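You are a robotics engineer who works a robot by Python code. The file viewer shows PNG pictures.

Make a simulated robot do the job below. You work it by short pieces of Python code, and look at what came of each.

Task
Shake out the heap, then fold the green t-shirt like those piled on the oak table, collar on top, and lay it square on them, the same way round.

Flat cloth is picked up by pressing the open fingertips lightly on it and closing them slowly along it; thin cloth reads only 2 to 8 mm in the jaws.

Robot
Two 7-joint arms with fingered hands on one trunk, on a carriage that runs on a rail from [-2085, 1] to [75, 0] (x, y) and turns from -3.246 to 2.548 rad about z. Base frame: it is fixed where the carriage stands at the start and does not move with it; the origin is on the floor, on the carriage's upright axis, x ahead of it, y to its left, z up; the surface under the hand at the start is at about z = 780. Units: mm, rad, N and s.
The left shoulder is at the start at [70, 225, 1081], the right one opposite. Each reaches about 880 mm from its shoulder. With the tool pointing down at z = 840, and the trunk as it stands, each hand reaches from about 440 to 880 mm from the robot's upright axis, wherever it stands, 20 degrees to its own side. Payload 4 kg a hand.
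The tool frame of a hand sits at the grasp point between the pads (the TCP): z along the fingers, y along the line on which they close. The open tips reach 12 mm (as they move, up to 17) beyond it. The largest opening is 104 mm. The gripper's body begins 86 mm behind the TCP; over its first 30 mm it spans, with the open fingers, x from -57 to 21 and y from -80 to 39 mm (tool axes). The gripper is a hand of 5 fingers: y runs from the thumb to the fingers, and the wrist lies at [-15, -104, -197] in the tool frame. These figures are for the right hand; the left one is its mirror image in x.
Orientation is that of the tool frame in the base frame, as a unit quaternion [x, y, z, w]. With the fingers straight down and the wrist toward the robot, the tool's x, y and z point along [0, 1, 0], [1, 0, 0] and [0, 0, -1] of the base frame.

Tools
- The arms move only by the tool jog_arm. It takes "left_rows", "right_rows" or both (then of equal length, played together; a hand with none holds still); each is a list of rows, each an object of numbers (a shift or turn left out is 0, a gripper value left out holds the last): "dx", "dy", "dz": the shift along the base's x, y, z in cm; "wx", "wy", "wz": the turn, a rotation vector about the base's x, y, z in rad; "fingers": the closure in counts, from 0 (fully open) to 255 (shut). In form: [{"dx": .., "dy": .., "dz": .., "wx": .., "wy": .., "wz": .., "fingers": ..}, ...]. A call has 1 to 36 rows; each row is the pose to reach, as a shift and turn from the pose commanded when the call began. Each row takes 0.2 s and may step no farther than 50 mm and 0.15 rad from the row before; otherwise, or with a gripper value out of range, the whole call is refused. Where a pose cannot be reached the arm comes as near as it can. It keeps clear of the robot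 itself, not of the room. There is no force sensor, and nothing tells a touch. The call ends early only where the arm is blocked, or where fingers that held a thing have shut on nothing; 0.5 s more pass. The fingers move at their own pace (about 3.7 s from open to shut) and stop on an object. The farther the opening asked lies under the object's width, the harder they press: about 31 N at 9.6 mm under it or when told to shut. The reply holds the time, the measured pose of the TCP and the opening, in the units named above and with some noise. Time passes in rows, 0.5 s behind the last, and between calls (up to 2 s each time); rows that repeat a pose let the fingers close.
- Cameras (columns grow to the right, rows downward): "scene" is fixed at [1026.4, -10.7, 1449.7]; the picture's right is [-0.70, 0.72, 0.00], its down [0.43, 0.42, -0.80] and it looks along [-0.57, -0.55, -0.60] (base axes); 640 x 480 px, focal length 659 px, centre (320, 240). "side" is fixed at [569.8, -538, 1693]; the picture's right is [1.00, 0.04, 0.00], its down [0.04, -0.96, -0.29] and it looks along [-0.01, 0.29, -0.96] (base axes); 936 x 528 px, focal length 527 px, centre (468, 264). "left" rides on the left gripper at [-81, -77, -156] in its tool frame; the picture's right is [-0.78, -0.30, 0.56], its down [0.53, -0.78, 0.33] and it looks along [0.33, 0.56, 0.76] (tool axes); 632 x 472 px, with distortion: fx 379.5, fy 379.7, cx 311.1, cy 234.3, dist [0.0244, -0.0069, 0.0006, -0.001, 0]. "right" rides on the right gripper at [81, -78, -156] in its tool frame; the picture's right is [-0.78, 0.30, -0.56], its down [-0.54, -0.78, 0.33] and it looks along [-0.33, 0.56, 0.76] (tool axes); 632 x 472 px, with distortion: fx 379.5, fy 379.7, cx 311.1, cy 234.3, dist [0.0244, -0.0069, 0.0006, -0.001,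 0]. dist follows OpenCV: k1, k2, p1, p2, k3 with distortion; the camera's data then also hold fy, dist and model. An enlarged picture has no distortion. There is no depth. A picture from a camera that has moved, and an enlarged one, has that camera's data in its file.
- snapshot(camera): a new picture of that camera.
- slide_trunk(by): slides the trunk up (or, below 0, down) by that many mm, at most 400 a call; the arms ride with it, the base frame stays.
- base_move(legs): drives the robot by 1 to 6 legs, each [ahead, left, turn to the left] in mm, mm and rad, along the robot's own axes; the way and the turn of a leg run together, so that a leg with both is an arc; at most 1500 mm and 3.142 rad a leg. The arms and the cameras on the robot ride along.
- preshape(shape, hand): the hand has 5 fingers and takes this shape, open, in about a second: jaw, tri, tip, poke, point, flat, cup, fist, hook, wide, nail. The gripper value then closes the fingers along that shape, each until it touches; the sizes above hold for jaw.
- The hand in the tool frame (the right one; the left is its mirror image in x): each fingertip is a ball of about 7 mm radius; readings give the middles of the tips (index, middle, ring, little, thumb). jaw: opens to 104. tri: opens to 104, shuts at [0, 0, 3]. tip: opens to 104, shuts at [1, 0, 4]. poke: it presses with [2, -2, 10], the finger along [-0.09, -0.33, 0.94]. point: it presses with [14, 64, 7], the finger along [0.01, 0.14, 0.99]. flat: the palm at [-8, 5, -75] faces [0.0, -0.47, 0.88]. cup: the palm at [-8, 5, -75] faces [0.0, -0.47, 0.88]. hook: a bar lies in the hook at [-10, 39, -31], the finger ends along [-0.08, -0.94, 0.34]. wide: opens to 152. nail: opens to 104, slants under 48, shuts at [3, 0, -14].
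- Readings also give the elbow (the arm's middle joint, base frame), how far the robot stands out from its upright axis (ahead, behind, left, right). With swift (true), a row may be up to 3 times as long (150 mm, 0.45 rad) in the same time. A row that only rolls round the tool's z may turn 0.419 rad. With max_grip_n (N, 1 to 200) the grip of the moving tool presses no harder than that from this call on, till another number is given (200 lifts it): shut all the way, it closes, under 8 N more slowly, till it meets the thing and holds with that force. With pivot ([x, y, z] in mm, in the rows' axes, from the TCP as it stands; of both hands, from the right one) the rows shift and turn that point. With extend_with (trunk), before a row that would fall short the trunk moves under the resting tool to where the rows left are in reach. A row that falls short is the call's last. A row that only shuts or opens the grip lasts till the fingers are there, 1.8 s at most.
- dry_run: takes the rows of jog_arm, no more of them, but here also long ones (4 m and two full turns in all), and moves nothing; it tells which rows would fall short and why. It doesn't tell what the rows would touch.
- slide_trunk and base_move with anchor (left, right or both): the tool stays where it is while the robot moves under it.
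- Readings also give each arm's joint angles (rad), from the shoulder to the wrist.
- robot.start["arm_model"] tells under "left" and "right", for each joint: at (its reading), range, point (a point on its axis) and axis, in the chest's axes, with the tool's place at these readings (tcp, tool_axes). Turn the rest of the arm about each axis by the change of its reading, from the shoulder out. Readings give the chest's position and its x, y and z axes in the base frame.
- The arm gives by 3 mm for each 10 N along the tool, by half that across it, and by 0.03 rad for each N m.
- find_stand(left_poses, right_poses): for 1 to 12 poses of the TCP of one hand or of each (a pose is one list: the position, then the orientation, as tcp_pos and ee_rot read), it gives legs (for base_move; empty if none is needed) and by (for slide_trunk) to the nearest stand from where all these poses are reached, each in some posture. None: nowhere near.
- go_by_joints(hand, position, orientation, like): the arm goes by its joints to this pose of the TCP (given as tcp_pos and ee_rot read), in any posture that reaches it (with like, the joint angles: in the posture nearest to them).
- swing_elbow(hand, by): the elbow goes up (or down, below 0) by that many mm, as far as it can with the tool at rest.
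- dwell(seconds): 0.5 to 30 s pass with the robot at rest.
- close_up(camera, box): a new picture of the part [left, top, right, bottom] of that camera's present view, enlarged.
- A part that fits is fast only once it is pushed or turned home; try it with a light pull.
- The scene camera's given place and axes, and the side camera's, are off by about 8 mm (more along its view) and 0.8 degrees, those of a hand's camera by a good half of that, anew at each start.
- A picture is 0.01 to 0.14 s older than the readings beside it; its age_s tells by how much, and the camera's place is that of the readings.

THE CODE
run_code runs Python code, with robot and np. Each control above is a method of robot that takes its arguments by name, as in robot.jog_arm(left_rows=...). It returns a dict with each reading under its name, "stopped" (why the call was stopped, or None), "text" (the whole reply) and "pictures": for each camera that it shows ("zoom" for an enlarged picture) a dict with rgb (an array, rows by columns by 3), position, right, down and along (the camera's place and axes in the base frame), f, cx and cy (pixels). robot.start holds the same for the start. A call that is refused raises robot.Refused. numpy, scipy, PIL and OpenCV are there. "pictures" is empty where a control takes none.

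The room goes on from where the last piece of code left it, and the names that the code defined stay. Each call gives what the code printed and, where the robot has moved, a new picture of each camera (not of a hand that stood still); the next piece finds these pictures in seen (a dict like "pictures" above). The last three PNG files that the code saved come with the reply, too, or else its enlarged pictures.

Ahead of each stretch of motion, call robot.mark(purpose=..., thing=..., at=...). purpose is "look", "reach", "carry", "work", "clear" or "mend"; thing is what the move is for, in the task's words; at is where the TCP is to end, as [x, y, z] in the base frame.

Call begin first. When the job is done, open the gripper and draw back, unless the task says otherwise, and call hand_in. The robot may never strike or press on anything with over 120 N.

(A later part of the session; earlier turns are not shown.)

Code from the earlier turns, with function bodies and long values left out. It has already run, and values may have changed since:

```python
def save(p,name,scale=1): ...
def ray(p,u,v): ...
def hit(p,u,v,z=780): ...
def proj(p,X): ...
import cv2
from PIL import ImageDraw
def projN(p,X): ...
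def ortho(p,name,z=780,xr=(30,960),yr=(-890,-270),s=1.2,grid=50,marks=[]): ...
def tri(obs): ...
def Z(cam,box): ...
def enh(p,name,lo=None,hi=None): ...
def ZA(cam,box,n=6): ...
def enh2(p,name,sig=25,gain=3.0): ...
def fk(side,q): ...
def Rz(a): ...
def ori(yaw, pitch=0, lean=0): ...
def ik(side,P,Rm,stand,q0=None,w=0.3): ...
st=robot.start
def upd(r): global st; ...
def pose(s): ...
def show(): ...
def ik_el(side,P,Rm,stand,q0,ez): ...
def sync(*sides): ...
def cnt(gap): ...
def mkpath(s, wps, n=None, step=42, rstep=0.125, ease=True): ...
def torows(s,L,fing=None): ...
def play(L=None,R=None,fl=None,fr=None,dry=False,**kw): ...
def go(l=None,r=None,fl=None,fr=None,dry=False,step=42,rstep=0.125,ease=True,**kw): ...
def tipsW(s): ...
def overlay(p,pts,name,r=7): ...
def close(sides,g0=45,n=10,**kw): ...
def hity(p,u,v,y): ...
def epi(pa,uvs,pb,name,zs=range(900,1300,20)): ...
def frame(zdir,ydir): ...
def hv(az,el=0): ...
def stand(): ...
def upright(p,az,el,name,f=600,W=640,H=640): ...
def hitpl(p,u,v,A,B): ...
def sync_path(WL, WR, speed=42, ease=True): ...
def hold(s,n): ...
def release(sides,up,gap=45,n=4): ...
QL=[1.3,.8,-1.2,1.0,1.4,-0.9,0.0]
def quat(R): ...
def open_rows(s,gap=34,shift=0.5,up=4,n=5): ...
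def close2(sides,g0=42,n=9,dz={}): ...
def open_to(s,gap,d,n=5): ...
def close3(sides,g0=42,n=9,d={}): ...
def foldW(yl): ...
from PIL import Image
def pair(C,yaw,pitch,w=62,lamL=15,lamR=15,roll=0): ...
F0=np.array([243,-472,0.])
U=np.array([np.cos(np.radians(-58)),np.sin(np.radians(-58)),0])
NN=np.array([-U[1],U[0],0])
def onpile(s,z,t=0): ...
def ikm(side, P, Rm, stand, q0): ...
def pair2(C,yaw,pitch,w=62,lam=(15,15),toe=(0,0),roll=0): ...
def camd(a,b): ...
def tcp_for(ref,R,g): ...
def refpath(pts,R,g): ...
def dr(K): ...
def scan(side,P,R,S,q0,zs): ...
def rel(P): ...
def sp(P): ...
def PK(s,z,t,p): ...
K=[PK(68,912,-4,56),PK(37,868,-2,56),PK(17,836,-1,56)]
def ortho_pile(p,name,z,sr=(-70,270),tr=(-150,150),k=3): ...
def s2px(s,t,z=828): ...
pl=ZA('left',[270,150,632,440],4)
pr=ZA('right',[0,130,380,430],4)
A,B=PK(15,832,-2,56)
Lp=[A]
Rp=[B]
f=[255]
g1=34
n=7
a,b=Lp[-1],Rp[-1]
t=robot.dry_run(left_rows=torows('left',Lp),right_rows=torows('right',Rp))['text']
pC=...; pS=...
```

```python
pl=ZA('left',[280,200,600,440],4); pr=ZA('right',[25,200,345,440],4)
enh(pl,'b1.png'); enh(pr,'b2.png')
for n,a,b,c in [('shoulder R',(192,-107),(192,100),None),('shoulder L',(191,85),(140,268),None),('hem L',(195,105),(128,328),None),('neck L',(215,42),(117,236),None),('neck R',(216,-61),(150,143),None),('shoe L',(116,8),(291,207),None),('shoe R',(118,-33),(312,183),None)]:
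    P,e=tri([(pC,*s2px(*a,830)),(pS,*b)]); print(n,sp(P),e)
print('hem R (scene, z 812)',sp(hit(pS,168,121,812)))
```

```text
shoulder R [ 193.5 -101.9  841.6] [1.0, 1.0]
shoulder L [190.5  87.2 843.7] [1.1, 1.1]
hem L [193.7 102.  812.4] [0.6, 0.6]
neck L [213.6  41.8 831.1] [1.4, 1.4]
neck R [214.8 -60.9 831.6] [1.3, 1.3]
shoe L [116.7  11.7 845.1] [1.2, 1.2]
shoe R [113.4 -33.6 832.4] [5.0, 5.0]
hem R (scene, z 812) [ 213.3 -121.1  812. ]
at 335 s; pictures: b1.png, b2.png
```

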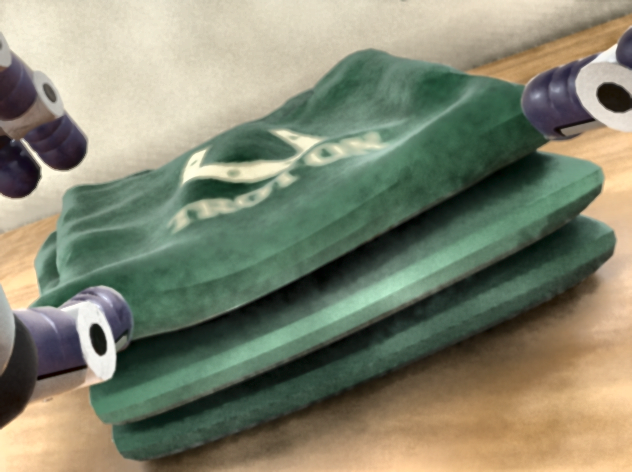

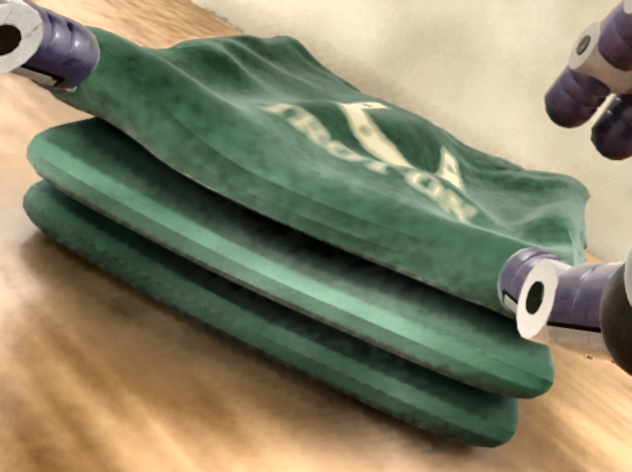

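```python
def SQ(s,z,w,p,t0=-2,lam=3,toe=5): return pair2(onpile(s,z,t0),-57.7,p,w=w,lam=(lam,lam),toe=(toe,toe))
for pit in (0,12,25,35):
    K=[SQ(20,925,95,42,lam=8),SQ(110,915,130,(pit+42)/2),SQ(155,885,140,pit),SQ(155,822,138,pit),SQ(155,822,95,pit)]
    Lp,Rp=sync_path([k[0] for k in K],[k[1] for k in K],42)
    t=robot.dry_run(left_rows=torows('left',Lp),right_rows=torows('right',Rp))['text']; print(pit,len(Lp),camd(*K[-1]),[l for l in t.split('\n') if 'fingertips' not in l])
    S=stand(); ql,qr=st['left_joint angles'],st['right_joint angles']
    for A,B in zip(Lp,Rp):
        a=ik('left',*A,S,ql); ql=a[0]
    print(a, ik('left',*K[-1][0],S,QL))
```

```text
0 13 (59, 59) ['left hand would fall short: row 4, 5, 6, 7, 8, 9, 10, 11, 12, 13 (row 4: joint 5 at its end (1 is at the shoulder); short by 7.0 mm and 0.017 rad; another posture of the arm reaches the last pose; with extend_with the robot looks for a place from which the rows are in reach)']
(array([ 1.58,  0.22, -2.34,  1.1 ,  1.19, -0.48,  1.31]), 0.0, array([ 405., -192., 1208.])) (array([ 1.09,  0.35, -1.33,  1.1 ,  0.71, -0.91,  0.84]), 0.0, array([ 413., -135., 1072.]))
12 11 (64, 64) ['left hand would fall short: row 4, 5, 6, 7, 8, 9, 10, 11 (row 4: joint 5 at its end (1 is at the shoulder); short by 11.0 mm and 0.035 rad; another posture of the arm reaches the last pose; with extend_with the robot looks for a place from which the rows are in reach)']
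(array([ 0.52, -0.23, -0.06,  1.24,  2.83,  0.92, -2.97]), 23.6, array([ 206., -137.,  943.])) (array([ 0.9 ,  0.39, -1.14,  1.25,  0.32, -0.85,  0.94]), 0.0, array([ 406., -100., 1026.]))
25 10 (69, 69) ['left hand would fall short: row 5, 6, 7, 8, 9, 10 (row 5: joint 5 at its end (1 is at the shoulder); short by 30.0 mm and 0.052 rad; another posture of the arm reaches the last pose; with extend_with the robot looks for a place from which the rows are in reach)']
(array([ 0.4 , -0.08, -0.24,  1.32,  2.83,  0.66, -2.77]), 18.3, array([228., -86., 916.])) (array([ 0.73,  0.39, -1.02,  1.33, -0.07, -0.73,  1.11]), 0.0, array([390., -69., 988.]))
35 10 (72, 72) ['left hand would fall short: row 6 (row 6: joint 5 at its end (1 is at the shoulder); short by 11.0 mm and 0.017 rad; another posture of the arm reaches the last pose; with extend_with the robot looks for a place from which the rows are in reach)']
(array([ 0.94,  0.48, -1.49,  1.34,  2.74,  0.76, -1.37]), 0.0, array([ 427.,  -81., 1036.])) (array([ 0.49,  0.26, -0.69,  1.34, -0.4 , -0.55,  1.01]), 0.0, array([329., -46., 934.]))
at 335 s; pictures: scene, side
```

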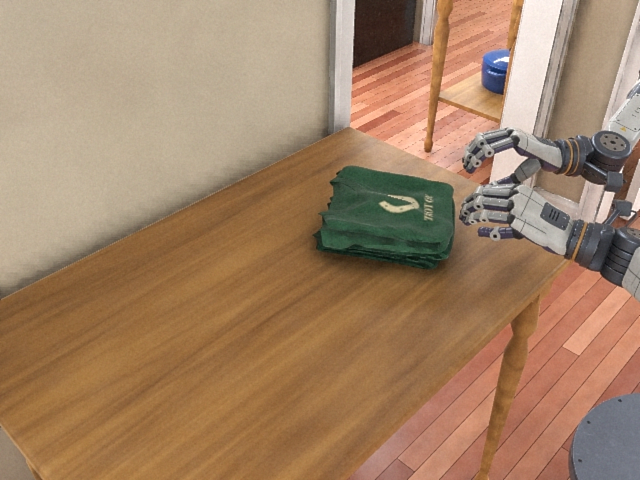

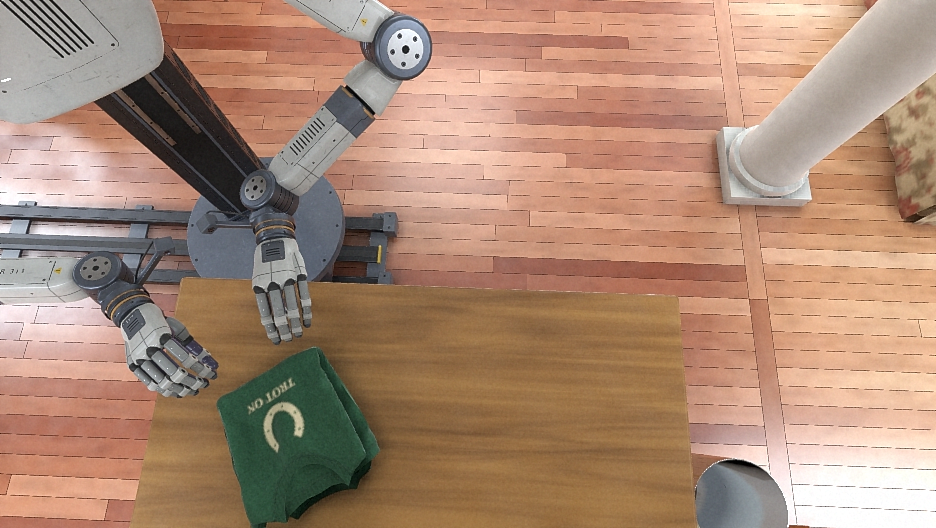

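```python
S=stand(); Rb=Rz(np.radians(S[1])); o=np.array([S[0],0,S[2]])
def trace(q0,q1):
    for t in np.linspace(0,1,9):
        q=np.array(q0)*(1-t)+np.array(q1)*t; p,R,pts=fk('left',q); p=Rb@p+o; R=Rb@R
        print(round(t,2),'tcp',sp(p),'thumb',sp(p+R@[0,-30,4]),'little',sp(p+R@[43,30,-12]),'cam',sp(p+R@[-81,-77,-156]))
A,B=SQ(155,915,140,0)
q1=ik('left',*A,S,[1.1,0.5,-1.4,1.2,0.9,-1.0,0.8]); print(q1)
print('direct'); trace(st['left_joint angles'],q1[0])
A0,B0=SQ(-20,950,100,46,lam=10)
q0=ik('left',*A0,S,st['left_joint angles']); print(q0); trace(q0[0],q1[0])
```

```text
(array([ 1.24,  0.51, -1.34,  1.29,  0.87, -1.03,  0.8 ]), 0.0, array([ 457., -108., 1124.]))
direct
0.0 tcp [-42.1  57.1 876.4] thumb [-55.8  57.2 849.3] little [-22.8 100.3 901.9] cam [-229.6   31.1  908.4]
0.12 tcp [-24.1   7.5 902.3] thumb [-36.4   8.7 874.7] little [  4.7  46.6 925.5] cam [-212.9   32.1  926.4]
0.25 tcp [-14.7 -28.4 912.2] thumb [-27.2 -24.3 884.9] little [ 22.9   3.  934.3] cam [-192.1   38.5  941.7]
0.38 tcp [ -4.3 -46.4 907.2] thumb [-18.2 -38.1 881.5] little [ 39.9 -23.6 927.7] cam [-164.5   46.4  957.9]
0.5 tcp [ 13.8 -44.3 893.8] thumb [ -2.2 -31.5 871.5] little [ 62.1 -27.9 910.9] cam [-129.6   52.3  977. ]
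0.62 tcp [ 42.2 -22.1 880.9] thumb [ 22.9  -6.4 863.6] little [ 92.4  -7.1 893.4] cam [-88.2  54.5 998.9]
0.75 tcp [ 78.8  18.1 876.9] thumb [ 55.4  33.4 865.4] little [128.2  37.8 885.4] cam [ -40.5   54.9 1022.5]
0.88 tcp [118.4  72.3 887.8] thumb [ 90.9  83.1 881.3] little [162.7 101.8 895.2] cam [  13.1   58.  1047.6]
1.0 tcp [154.  135.8 916.5] thumb [124.1 138.2 912.5] little [187.6 176.7 926.3] cam [  70.9   69.8 1076.4]
(array([ 0.78,  0.86, -1.45,  2.18,  2.52,  1.1 , -1.39]), 0.0, array([ 473.,   45., 1053.]))
0.0 tcp [-20.4 100.4 949. ] thumb [-38.4 101.1 924.7] little [8.000e-01 1.432e+02 9.737e+02] cam [-198.1   61.5 1010.1]
0.12 tcp [  3.1  47.5 990. ] thumb [-11.4  47.6 963.4] little [  30.5   88.8 1010.8] cam [-184.5   57.5 1029.2]
0.25 tcp [   8.9    3.1 1010.4] thumb [ -4.2   4.8 983.2] little [  44.7   38.1 1030.2] cam [-172.1   59.8 1039.4]
0.38 tcp [  10.3  -26.8 1006.2] thumb [ -3.2 -21.2 979.7] little [ 5.3200e+01 -9.0000e-01  1.0256e+03] cam [-153.8   64.8 1045. ]
0.5 tcp [ 18.6 -36.8 982.7] thumb [  3.5 -26.2 958.7] little [ 66.4 -19.1 999.9] cam [-126.9   68.3 1050.5]
0.62 tcp [ 40.  -23.9 950.7] thumb [ 21.8  -9.1 931.5] little [ 90.3  -9.7 963.4] cam [ -90.9   67.4 1057.2]
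0.75 tcp [ 73.9  11.8 922.8] thumb [ 51.4  27.4 909.9] little [123.9  29.8 930.9] cam [ -45.8   63.2 1063.6]
0.88 tcp [114.7  66.9 909.3] thumb [ 87.6  78.4 902.3] little [160.   95.2 915.8] cam [   8.7   61.2 1069.2]
1.0 tcp [154.  135.8 916.5] thumb [124.1 138.2 912.5] little [187.6 176.7 926.3] cam [  70.9   69.8 1076.4]
at 335 s; pictures: none, as the robot has not moved
```

```python
robot.mark(purpose='reach',thing='green t-shirt (sides, to square it on the pile)',at=[float(x) for x in onpile(155,890)])
WL=[SQ(-35,910,75,53,t0=0,lam=13)[0],SQ(-20,940,100,47,t0=0,lam=10)[0]]
WR=[SQ(30,915,135,32,lam=9)[1],SQ(152,895,160,0)[1]]
Lp,Rp=sync_path(WL,WR,42)
t=robot.dry_run(left_rows=torows('left',Lp),right_rows=torows('right',Rp))['text']; print(t.split('\n')[0],len(Lp))
if t.startswith('every row'):
    r=play(Lp,Rp,cnt(54),cnt(54))
    A=SQ(152,900,150,0)[0]; q1=ik('left',*A,stand(),[1.2,0.5,-1.35,1.2,0.87,-1.0,0.8]); print(q1)
    r=robot.go_by_joints(hand='left',position=[float(x) for x in A[0]],orientation=[float(x) for x in quat(A[1])],like=[float(x) for x in q1[0]]); upd(r); print(r['stopped']); sync('left'); show()
    pl=robot.snapshot(camera='left')['pictures']['left']; pr=robot.snapshot(camera='right')['pictures']['right']
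    ortho_pile(pl,'b1.png',815,tr=(-170,170),k=2.5); ortho_pile(pr,'b2.png',815,tr=(-170,170),k=2.5)
```

```text
every row is in reach 10
left at [ 316.3 -401.9  940.8] err [-0.6 -0.3  0.8] rot err 0.003 gap 53.7
right at [ 185.6 -687.2  895.2] err [-1.   0.3  0.2] rot err 0.003 gap 51.9
(array([ 1.21,  0.53, -1.34,  1.29,  0.86, -1.  ,  0.8 ]), 0.0, array([ 459., -100., 1118.]))
None
t 340.8
left_tcp_pos [448.7, -522.1, 899.7]
left_ee_rot [0.971, 0.238, -0.026, 0.006]
left_finger_gap 53.7
left_joint angles [1.185, 0.527, -1.3, 1.29, 0.838, -1.016, 0.782]
left_elbow [457.0, -99.0, 1111.0]
right_tcp_pos [185.3, -687.6, 895.1]
right_ee_rot [0.947, 0.32, 0.025, -0.01]
right_finger_gap 51.9
right_joint angles [1.171, 0.55, -1.285, 1.281, 0.859, -0.993, 0.73]
right_elbow [-195.0, -500.0, 1109.0]
robot x, y, heading [-53.0, -5.0, -1.013]
chest position [-52.0, -0.3, 1220.1]
at 341 s; pictures: scene, right, left, side, b1.png, b2.png
```

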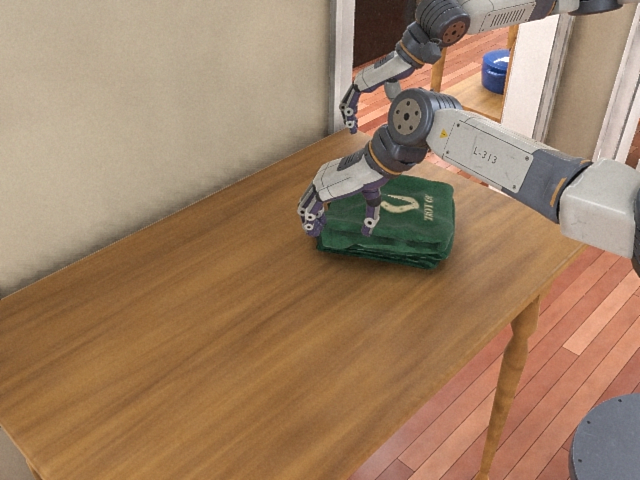

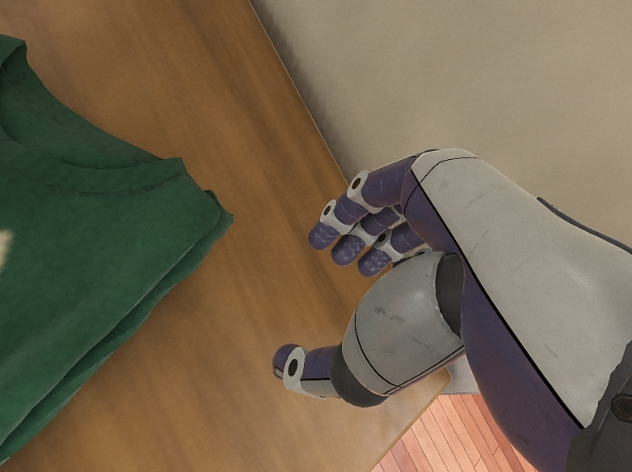

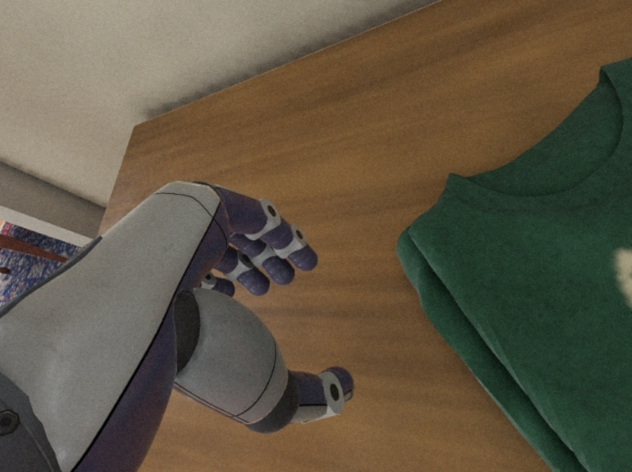

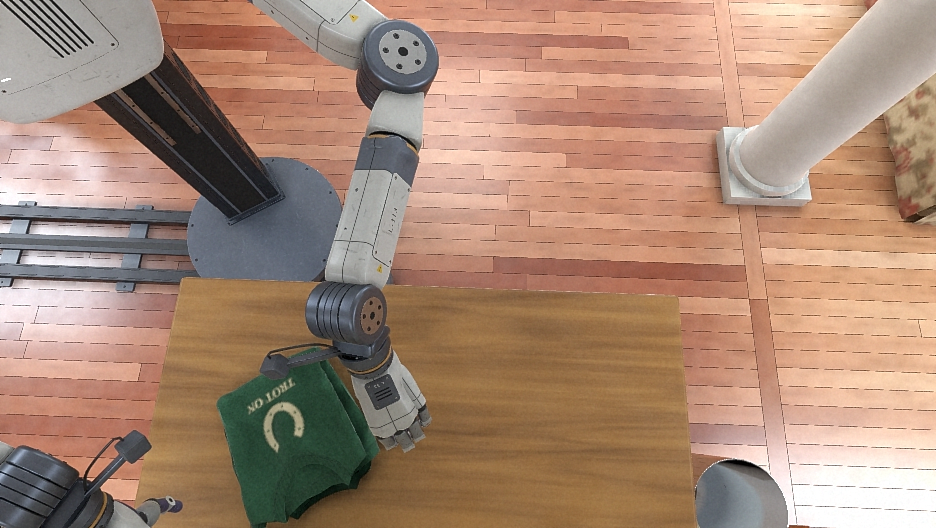

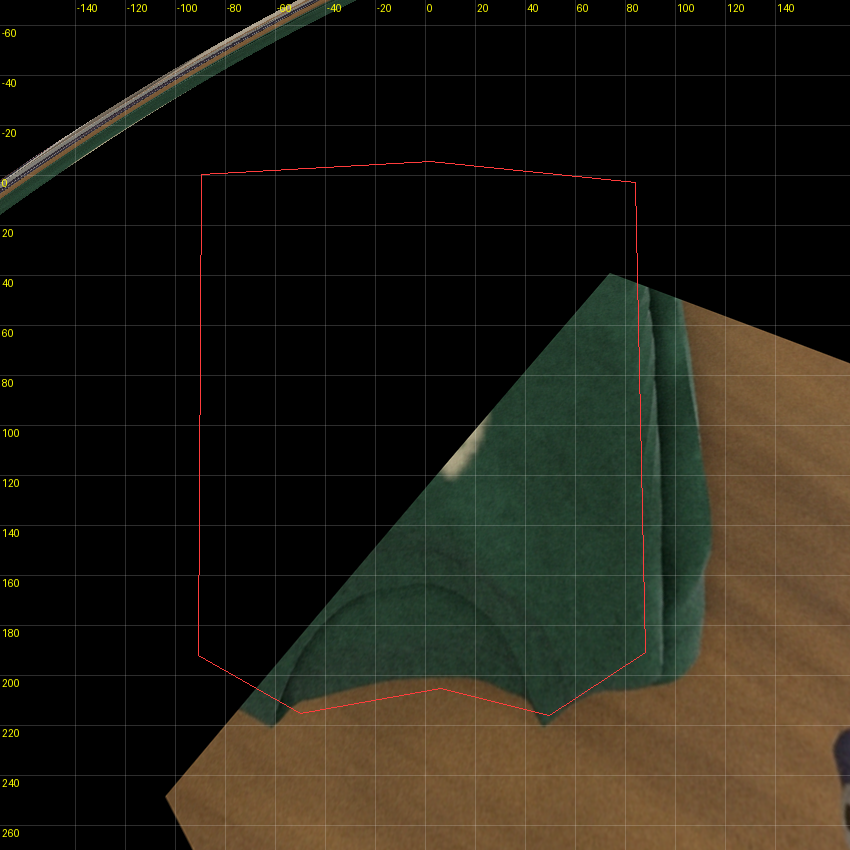

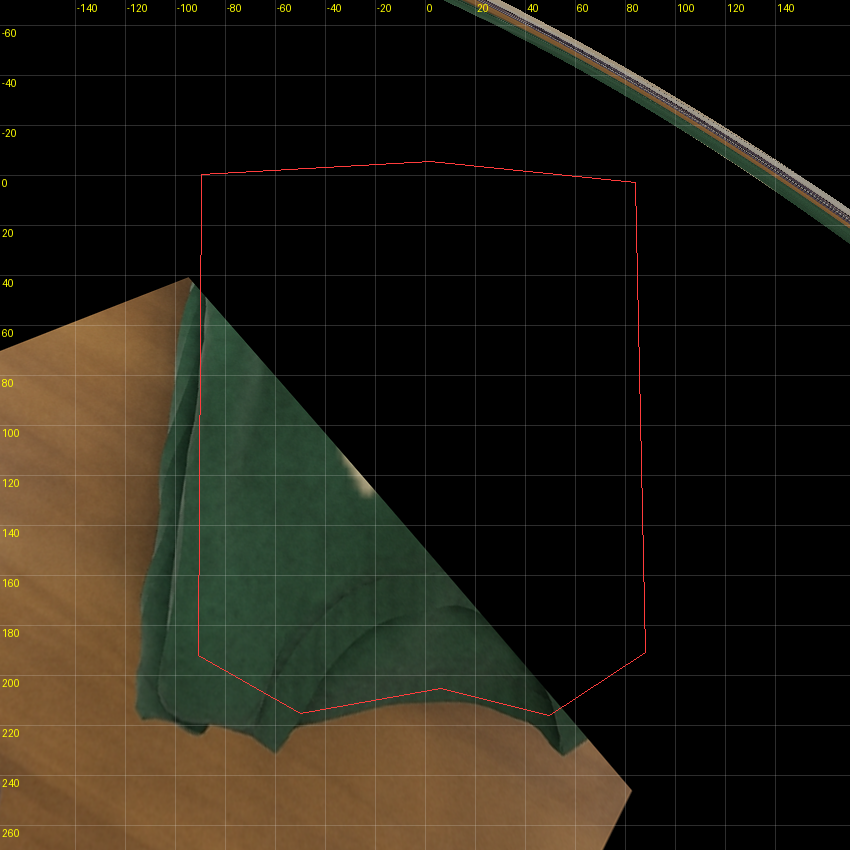

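```python
def SQ2(w,z,t0=-2,lam=6.5,toe=2,sl=150,sr=158):
    return pair2(onpile(sl,z,t0),-57.7,0,w=w,lam=(lam,lam),toe=(toe,toe))[0],pair2(onpile(sr,z,t0),-57.7,0,w=w,lam=(lam,lam),toe=(toe,toe))[1]
K=[SQ2(140,850),SQ2(134,822),SQ2(124,819)]
Lp,Rp=sync_path([k[0] for k in K],[k[1] for k in K],[30,24,10])
for w,z in [(117,819.5),(110,821),(104,823),(98,825.5),(93,828),(90,830)]:
    A,B=SQ2(w,z); Lp.append(A); Rp.append(B)
print(camd(Lp[-1],Rp[-1]))
t=robot.dry_run(left_rows=torows('left',Lp),right_rows=torows('right',Rp))['text']; print(t.split('\n')[0],len(Lp))
if t.startswith('every row'):
    robot.mark(purpose='work',thing='green t-shirt (square its sides on the pile)',at=[float(x) for x in onpile(154,830)])
    r=play(Lp,Rp,cnt(54),cnt(54))
    print(np.array([sp(t) for t in tipsW('left')]),np.array([sp(t) for t in tipsW('right')]))
    pS=ZA('scene',[280,130,500,300],4); enh(pS,'b2.png')
```

```text
(60, 60)
every row is in reach 12
left at [ 398.1 -552.3  831.3] err [ 1.2 -0.1  1.3] rot err 0.003 gap 54.0
right at [ 246.2 -656.3  830.5] err [-2.8 -1.2  0.5] rot err 0.006 gap 54.6
[[183.6  82.9 828.5]
 [184.5  98.2 825.8]
 [186.5 114.1 827.8]
 [187.5 132.  838.6]
 [115.   90.1 827.6]] [[ 191.6  -87.9  826.2]
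 [ 191.9 -104.3  824.7]
 [ 193.3 -121.   827.2]
 [ 196.6 -136.8  837.3]
 [ 122.5  -99.3  827.3]]
at 346 s; pictures: scene, right, left, side, b2.png
```

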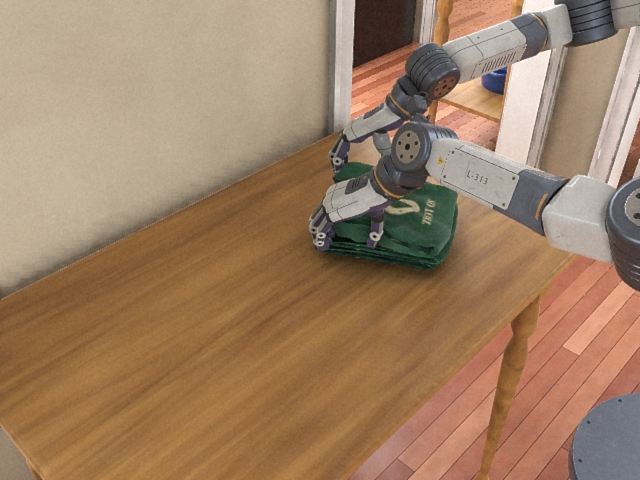

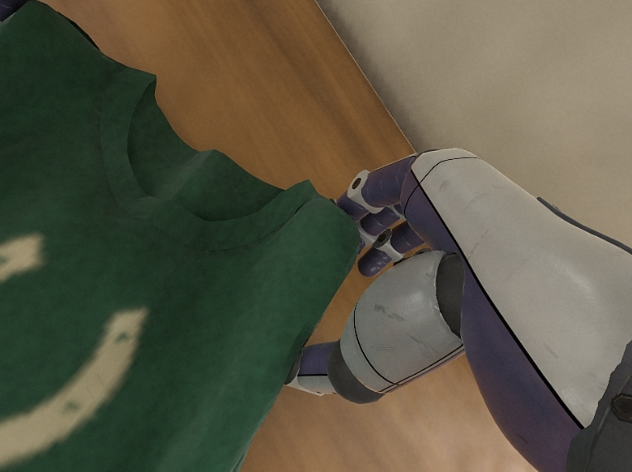

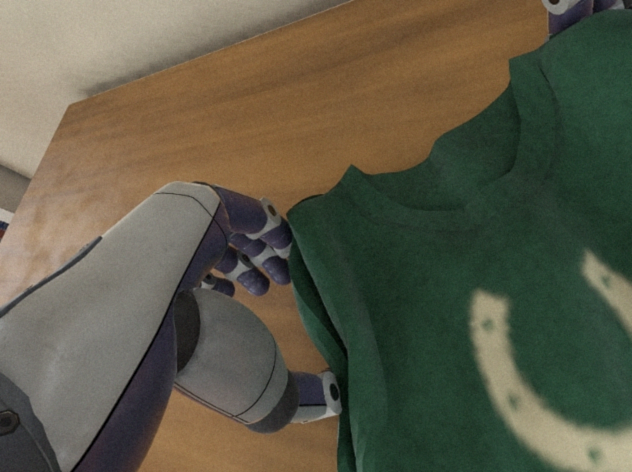

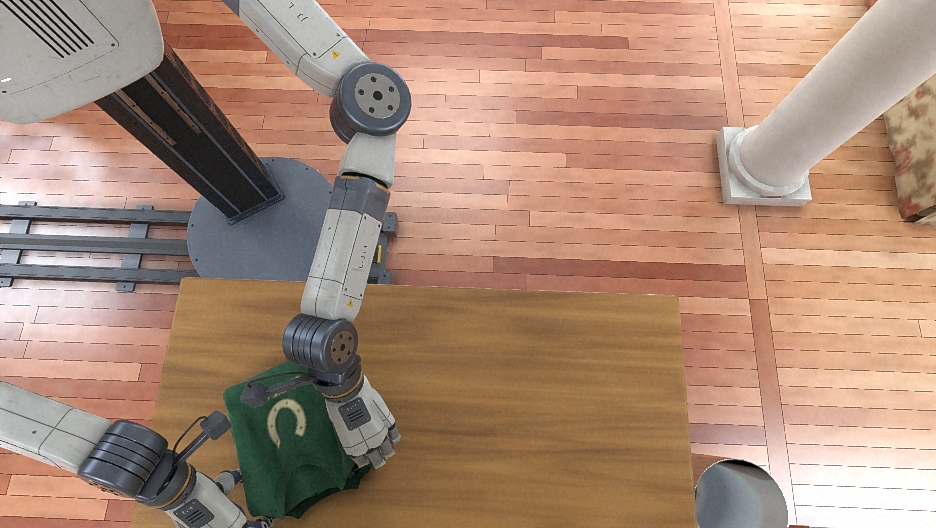

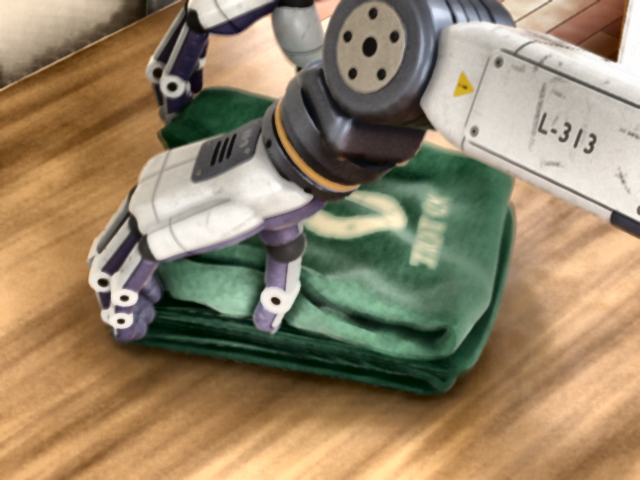

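```python
robot.mark(purpose='clear',thing='green t-shirt',at=[float(x) for x in onpile(154,885)])
Lp=[];Rp=[]
for w,z in [(95,830),(104,830),(118,832),(134,845),(148,868),(154,885)]:
    A,B=SQ2(w,z); Lp.append(A); Rp.append(B)
r=play(Lp,Rp,cnt(54),cnt(54))
pC=ZA('side',[190,310,420,528],5); ortho_pile(pC,'b1.png',832)
pS=ZA('scene',[280,130,500,300],4); enh(pS,'b2.png')
pl=robot.snapshot(camera='left')['pictures']['left']; pr=robot.snapshot(camera='right')['pictures']['right']
ortho_pile(pl,'l.png',820,sr=(20,250),tr=(0,150),k=3); ortho_pile(pr,'r.png',820,sr=(20,250),tr=(-150,0),k=3)
Image.fromarray(np.hstack([np.array(Image.open('r.png')),np.array(Image.open('l.png'))])).save('b3.png')
for n in ('b1.png','b2.png','b3.png'): Image.open(n).copy().save(n)
```

```text
left at [ 450.6 -517.8  885. ] err [-0.4  0.2  0. ] rot err 0.006 gap 53.7
right at [ 193.8 -689.4  884.9] err [-1.1 -0.1 -0.1] rot err 0.003 gap 53.4
at 348 s; pictures: scene, right, left, side, b1.png, b2.png, b3.png
```

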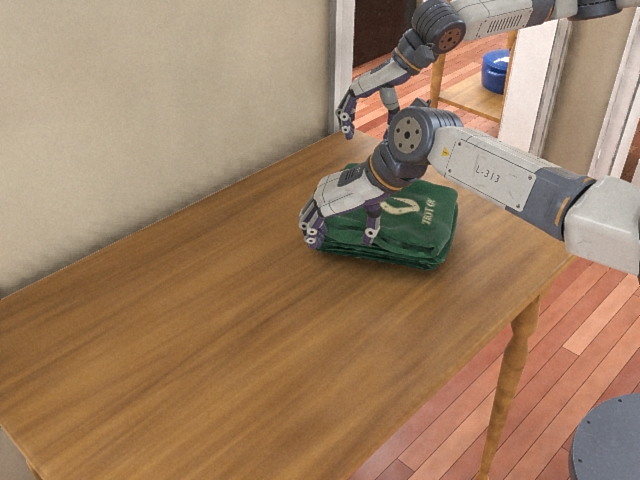

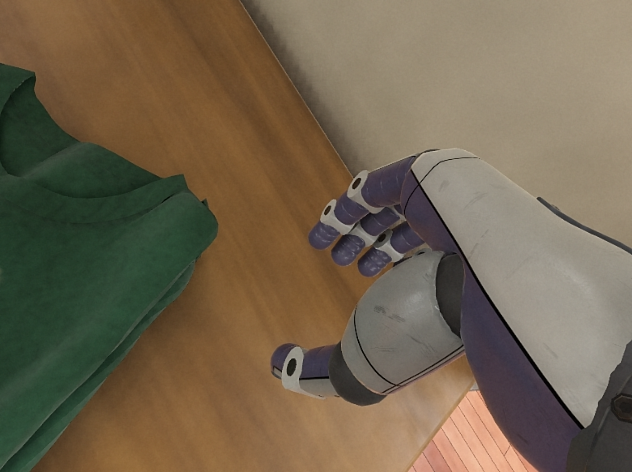

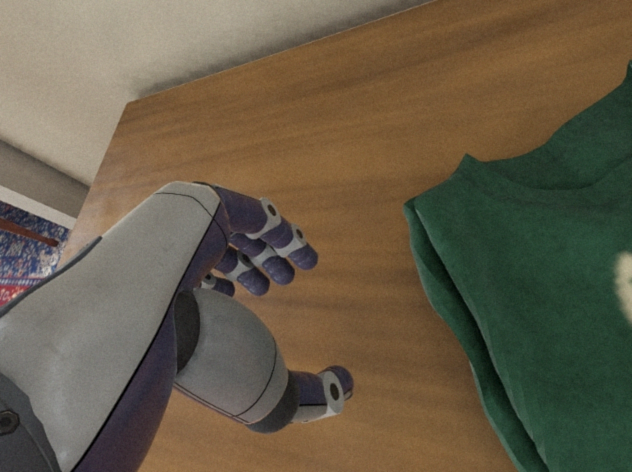

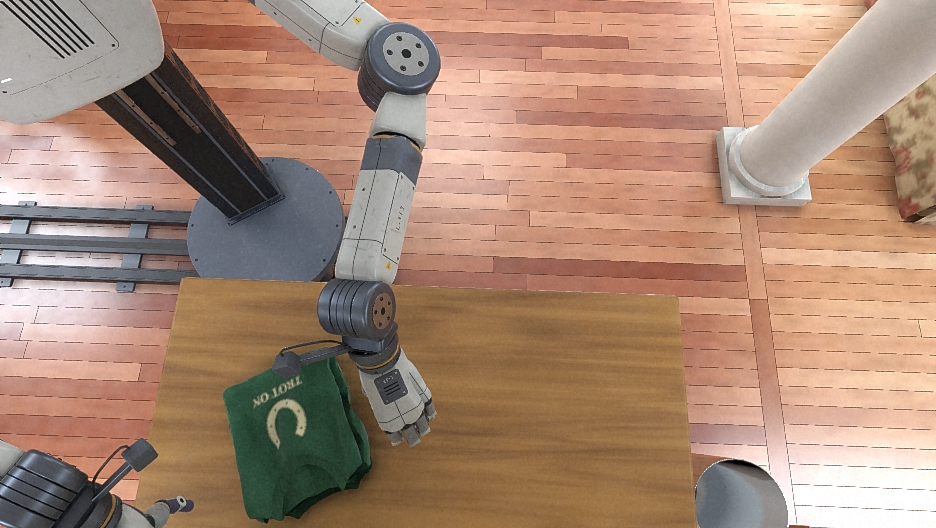

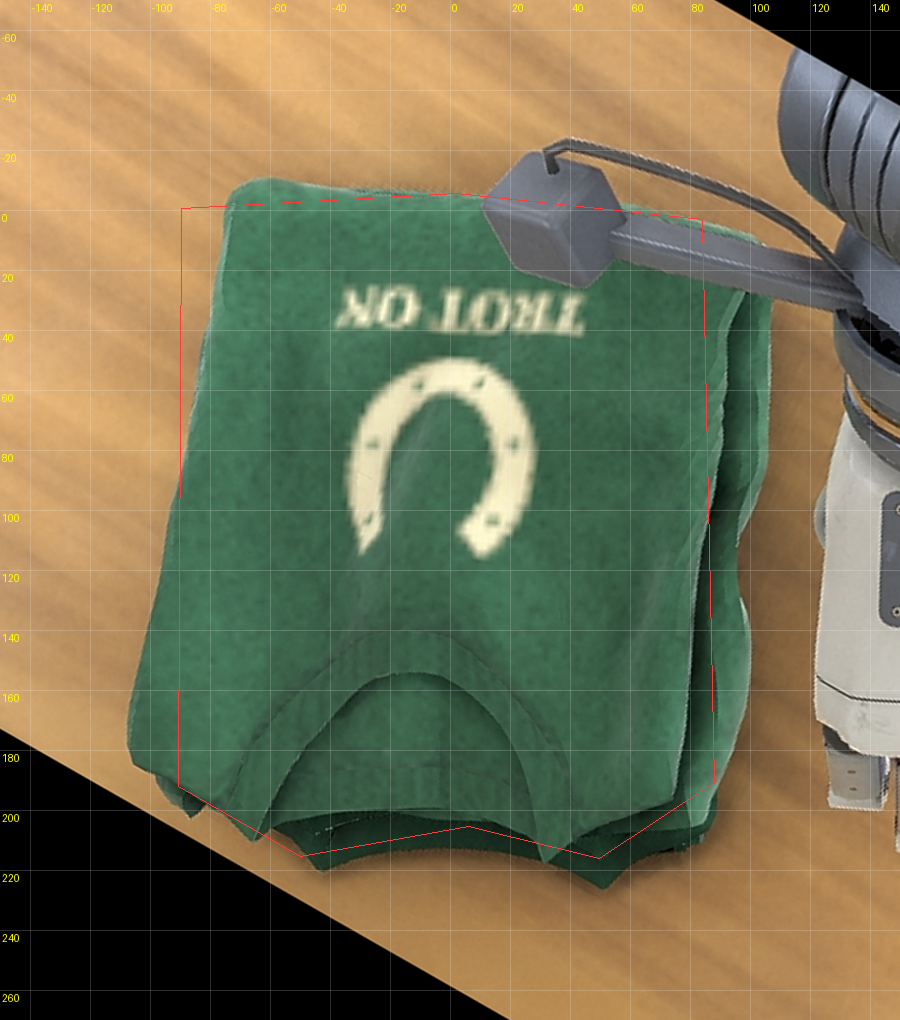

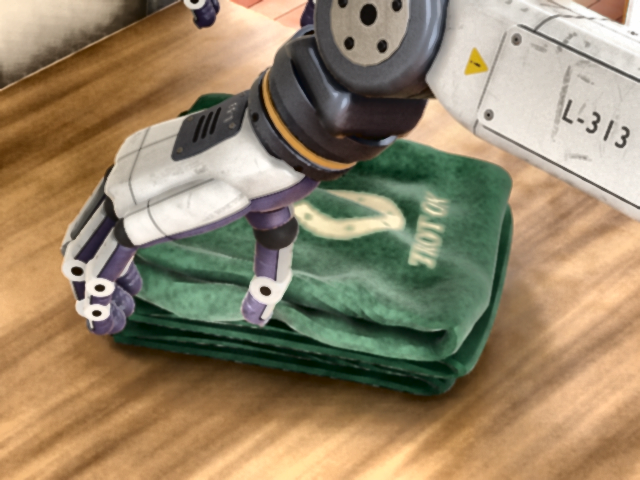

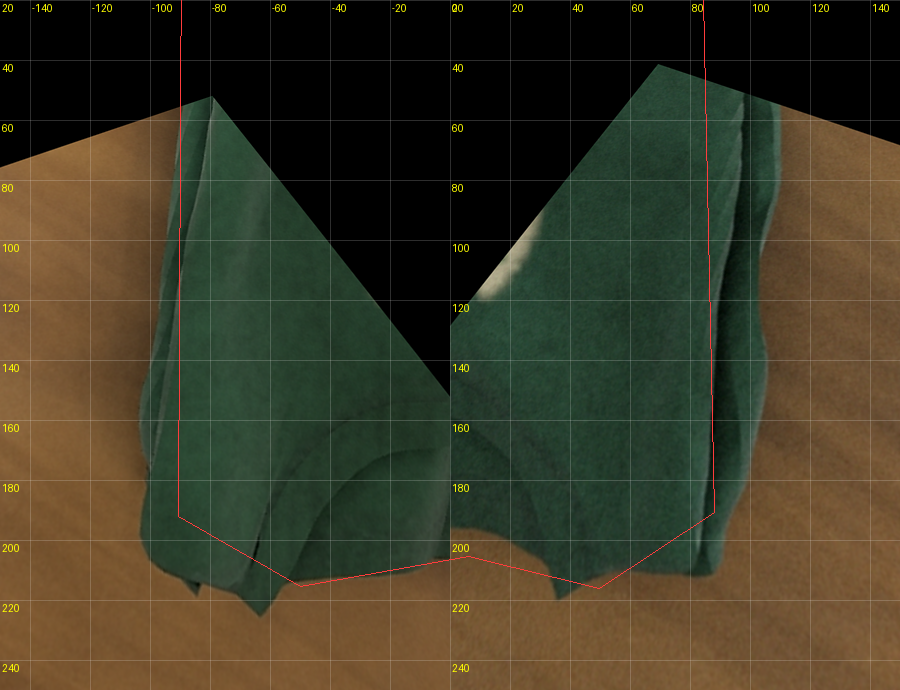

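```python
def JIG(d,z):
    return (onpile(84,z,101.5+d),ori(-57.7+9,0,-6.5)),(onpile(114,z,-106-d),ori(-57.7-1,0,6.5))
A,B=JIG(0,829)
for nm,(p,R),m in (('L',A,-1),('R',B,1)): print(nm,'thumb',sp(p+R@[0,-60,2]),'index',sp(p+R@[6*m,59,3]),'middle',sp(p+R@[-11*m,59,4]))
print(camd(A,B))
K=[JIG(44,868),JIG(36,834),JIG(26,828)]
Lp,Rp=sync_path([k[0] for k in K],[k[1] for k in K],[16,14,8])
for d in (19,13,8,4,1,0):
    A,B=JIG(d,828); Lp.append(A); Rp.append(B)
t=robot.dry_run(left_rows=torows('left',Lp),right_rows=torows('right',Rp))['text']; print(t.split('\n')[0],len(Lp))
if t.startswith('every row'):
    robot.mark(purpose='mend',thing='green t-shirt (turn it back square on the pile)',at=[float(x) for x in onpile(99,828)])
    r=play(Lp,Rp,0,0)
    print(np.array([sp(t) for t in tipsW('left')]),np.array([sp(t) for t in tipsW('right')]))
    pC=ZA('side',[190,310,420,528],5); ortho_pile(pC,'b1.png',838)
    pS=ZA('scene',[280,130,500,300],4); enh(pS,'b2.png')
```

```text
L thumb [ 24.8  91.6 827. ] index [143.2 104.8 826.7] middle [140.5 121.4 823.8]
R thumb [  54. -105.  827.] index [ 173.1 -100.4  826.7] middle [ 172.9 -117.2  823.8]
(71, 72)
every row is in reach 16
left at [ 373.2 -489.3  828.7] err [-0.4  0.1  0.7] rot err 0.008 gap 97.5
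right at [ 212.3 -625.1  828. ] err [-1.2 -0.3  0. ] rot err 0.005 gap 96.9
[[141.1 104.5 826.2]
 [140.4 121.  823.9]
 [138.1 136.4 825.6]
 [132.7 153.9 842.6]
 [ 24.   93.1 827.9]] [[ 172.9 -102.   826. ]
 [ 173.  -119.1  823.6]
 [ 173.1 -135.5  825.8]
 [ 167.5 -152.6  841.2]
 [  53.6 -106.2  826.6]]
at 358 s; pictures: scene, right, left, side, b1.png, b2.png
```

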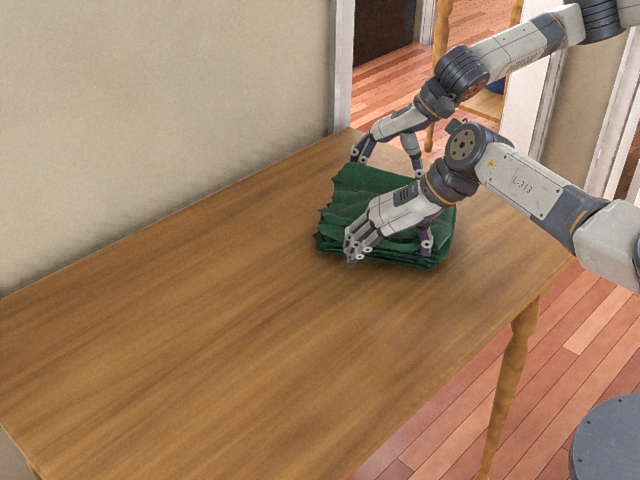

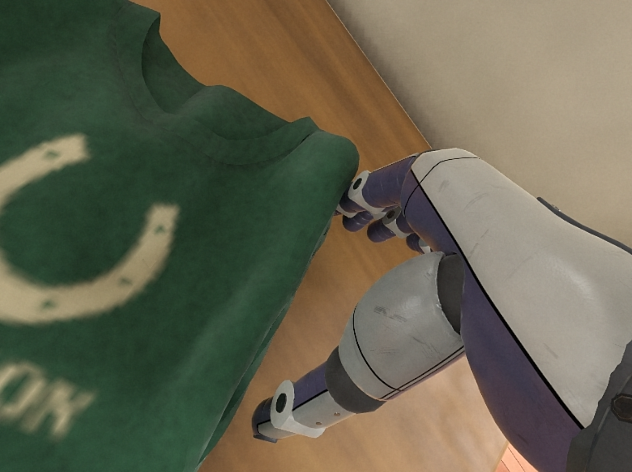

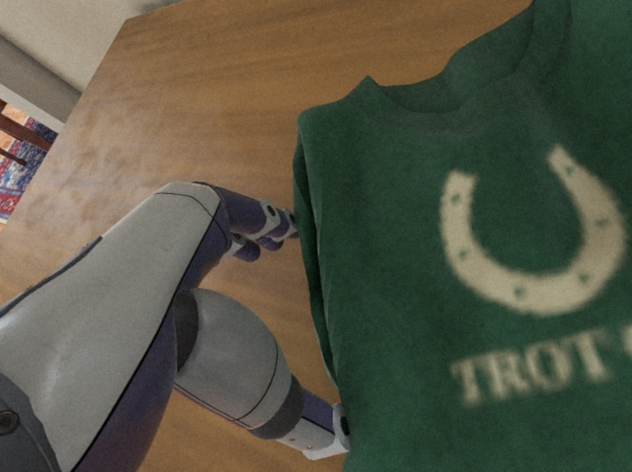

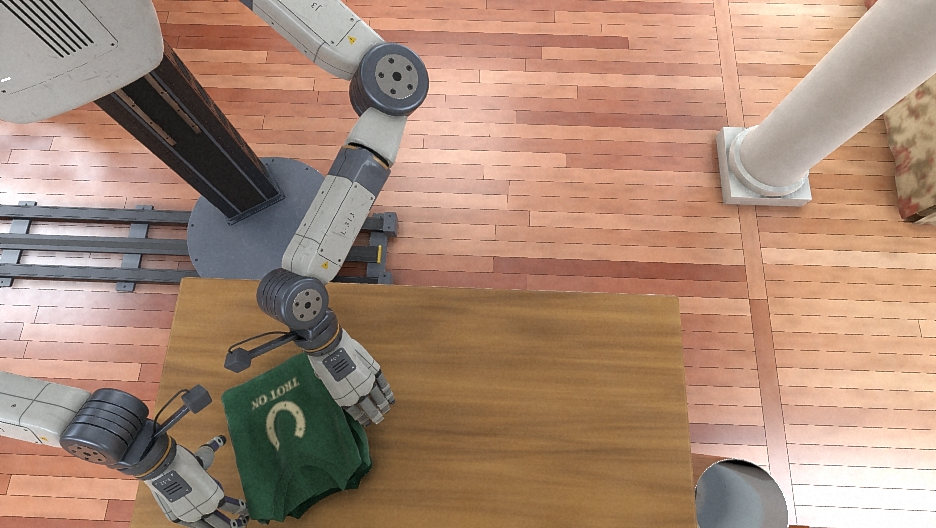

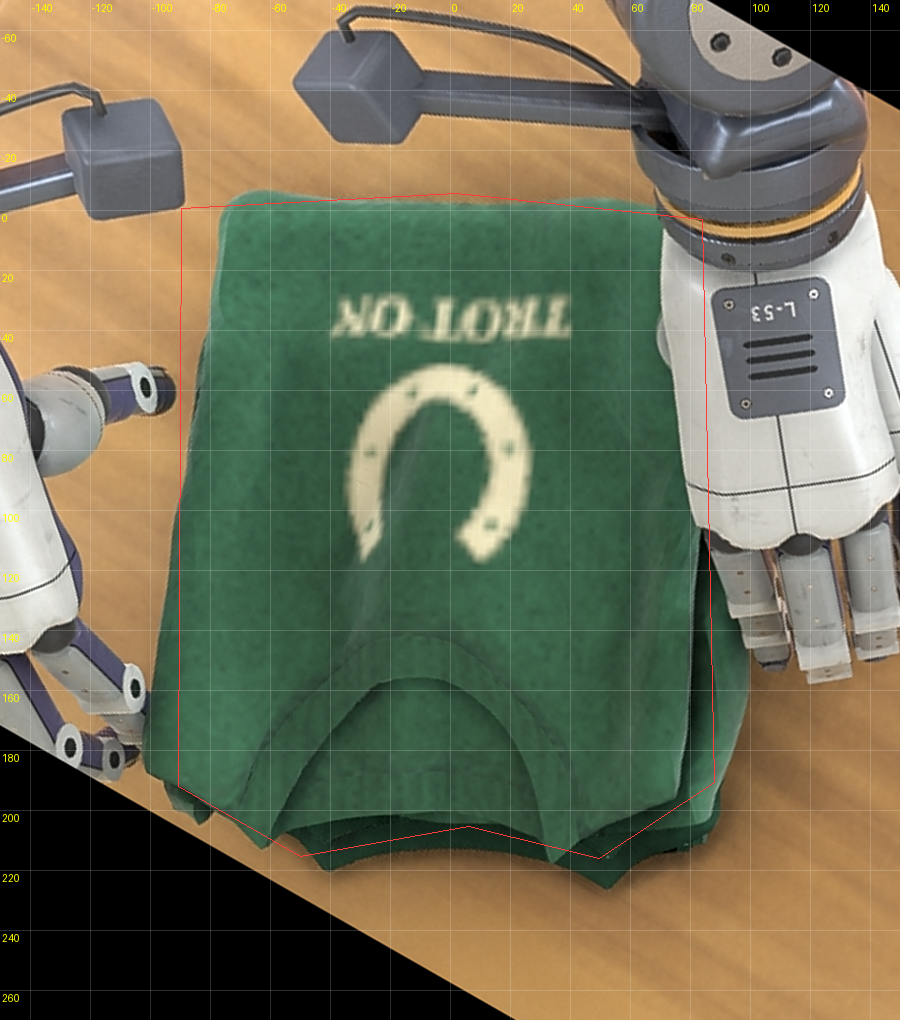

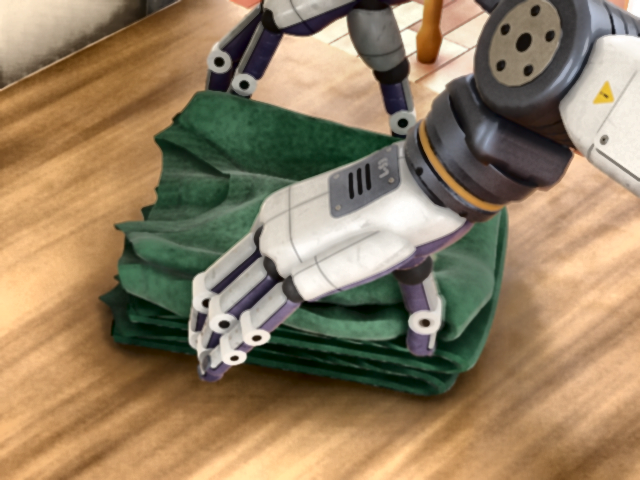

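```python
def JIG2(e,d,z):
    # e: extra turn of the stops; d: both hands outward
    return (onpile(83,z,101.5-5.0*e+d),ori(-57.7+9+4.8*e,0,-6.5)),(onpile(114,z+3*min(e,1),-106+4*e-d),ori(-57.7-1+3.9*e,0,6.5))
Lp=[];Rp=[]
for e,d,z in [(0.3,0,828.5),(0.65,0,829),(0.9,0,829.5),(1,0,830),(1,0,830),(1,4,830),(1,13,830),(1,27,833),(1,40,848),(1,44,872),(1,42,886)]:
    A,B=JIG2(e,d,z); Lp.append(A); Rp.append(B)
A,B=Lp[3],Rp[3]
for nm,(p,R),m in (('L',A,-1),('R',B,1)): print(nm,'thumb',sp(p+R@[0,-60,2]),'index',sp(p+R@[6*m,59,3]))
print(camd(A,B))
t=robot.dry_run(left_rows=torows('left',Lp),right_rows=torows('right',Rp))['text']; print(t.split('\n')[0],len(Lp))
if t.startswith('every row'):
    r=play(Lp,Rp,0,0)
    pC=ZA('side',[190,310,420,528],5); ortho_pile(pC,'b1.png',838)
    pS=ZA('scene',[280,130,500,300],4); enh(pS,'b2.png')
```

```text
L thumb [ 24.9  81.7 828. ] index [141.8 104.8 827.7]
R thumb [  54.1 -105.1  831. ] index [172.6 -92.4 830.7]
(61, 61)
every row is in reach 11
left at [ 404.5 -468.5  886.2] err [0.1 0.5 0.2] rot err 0.005 gap 97.8
right at [ 180.1 -645.7  889.3] err [-1.2 -0.7  0.3] rot err 0.006 gap 96.9
at 369 s; pictures: scene, right, left, side, b1.png, b2.png
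```

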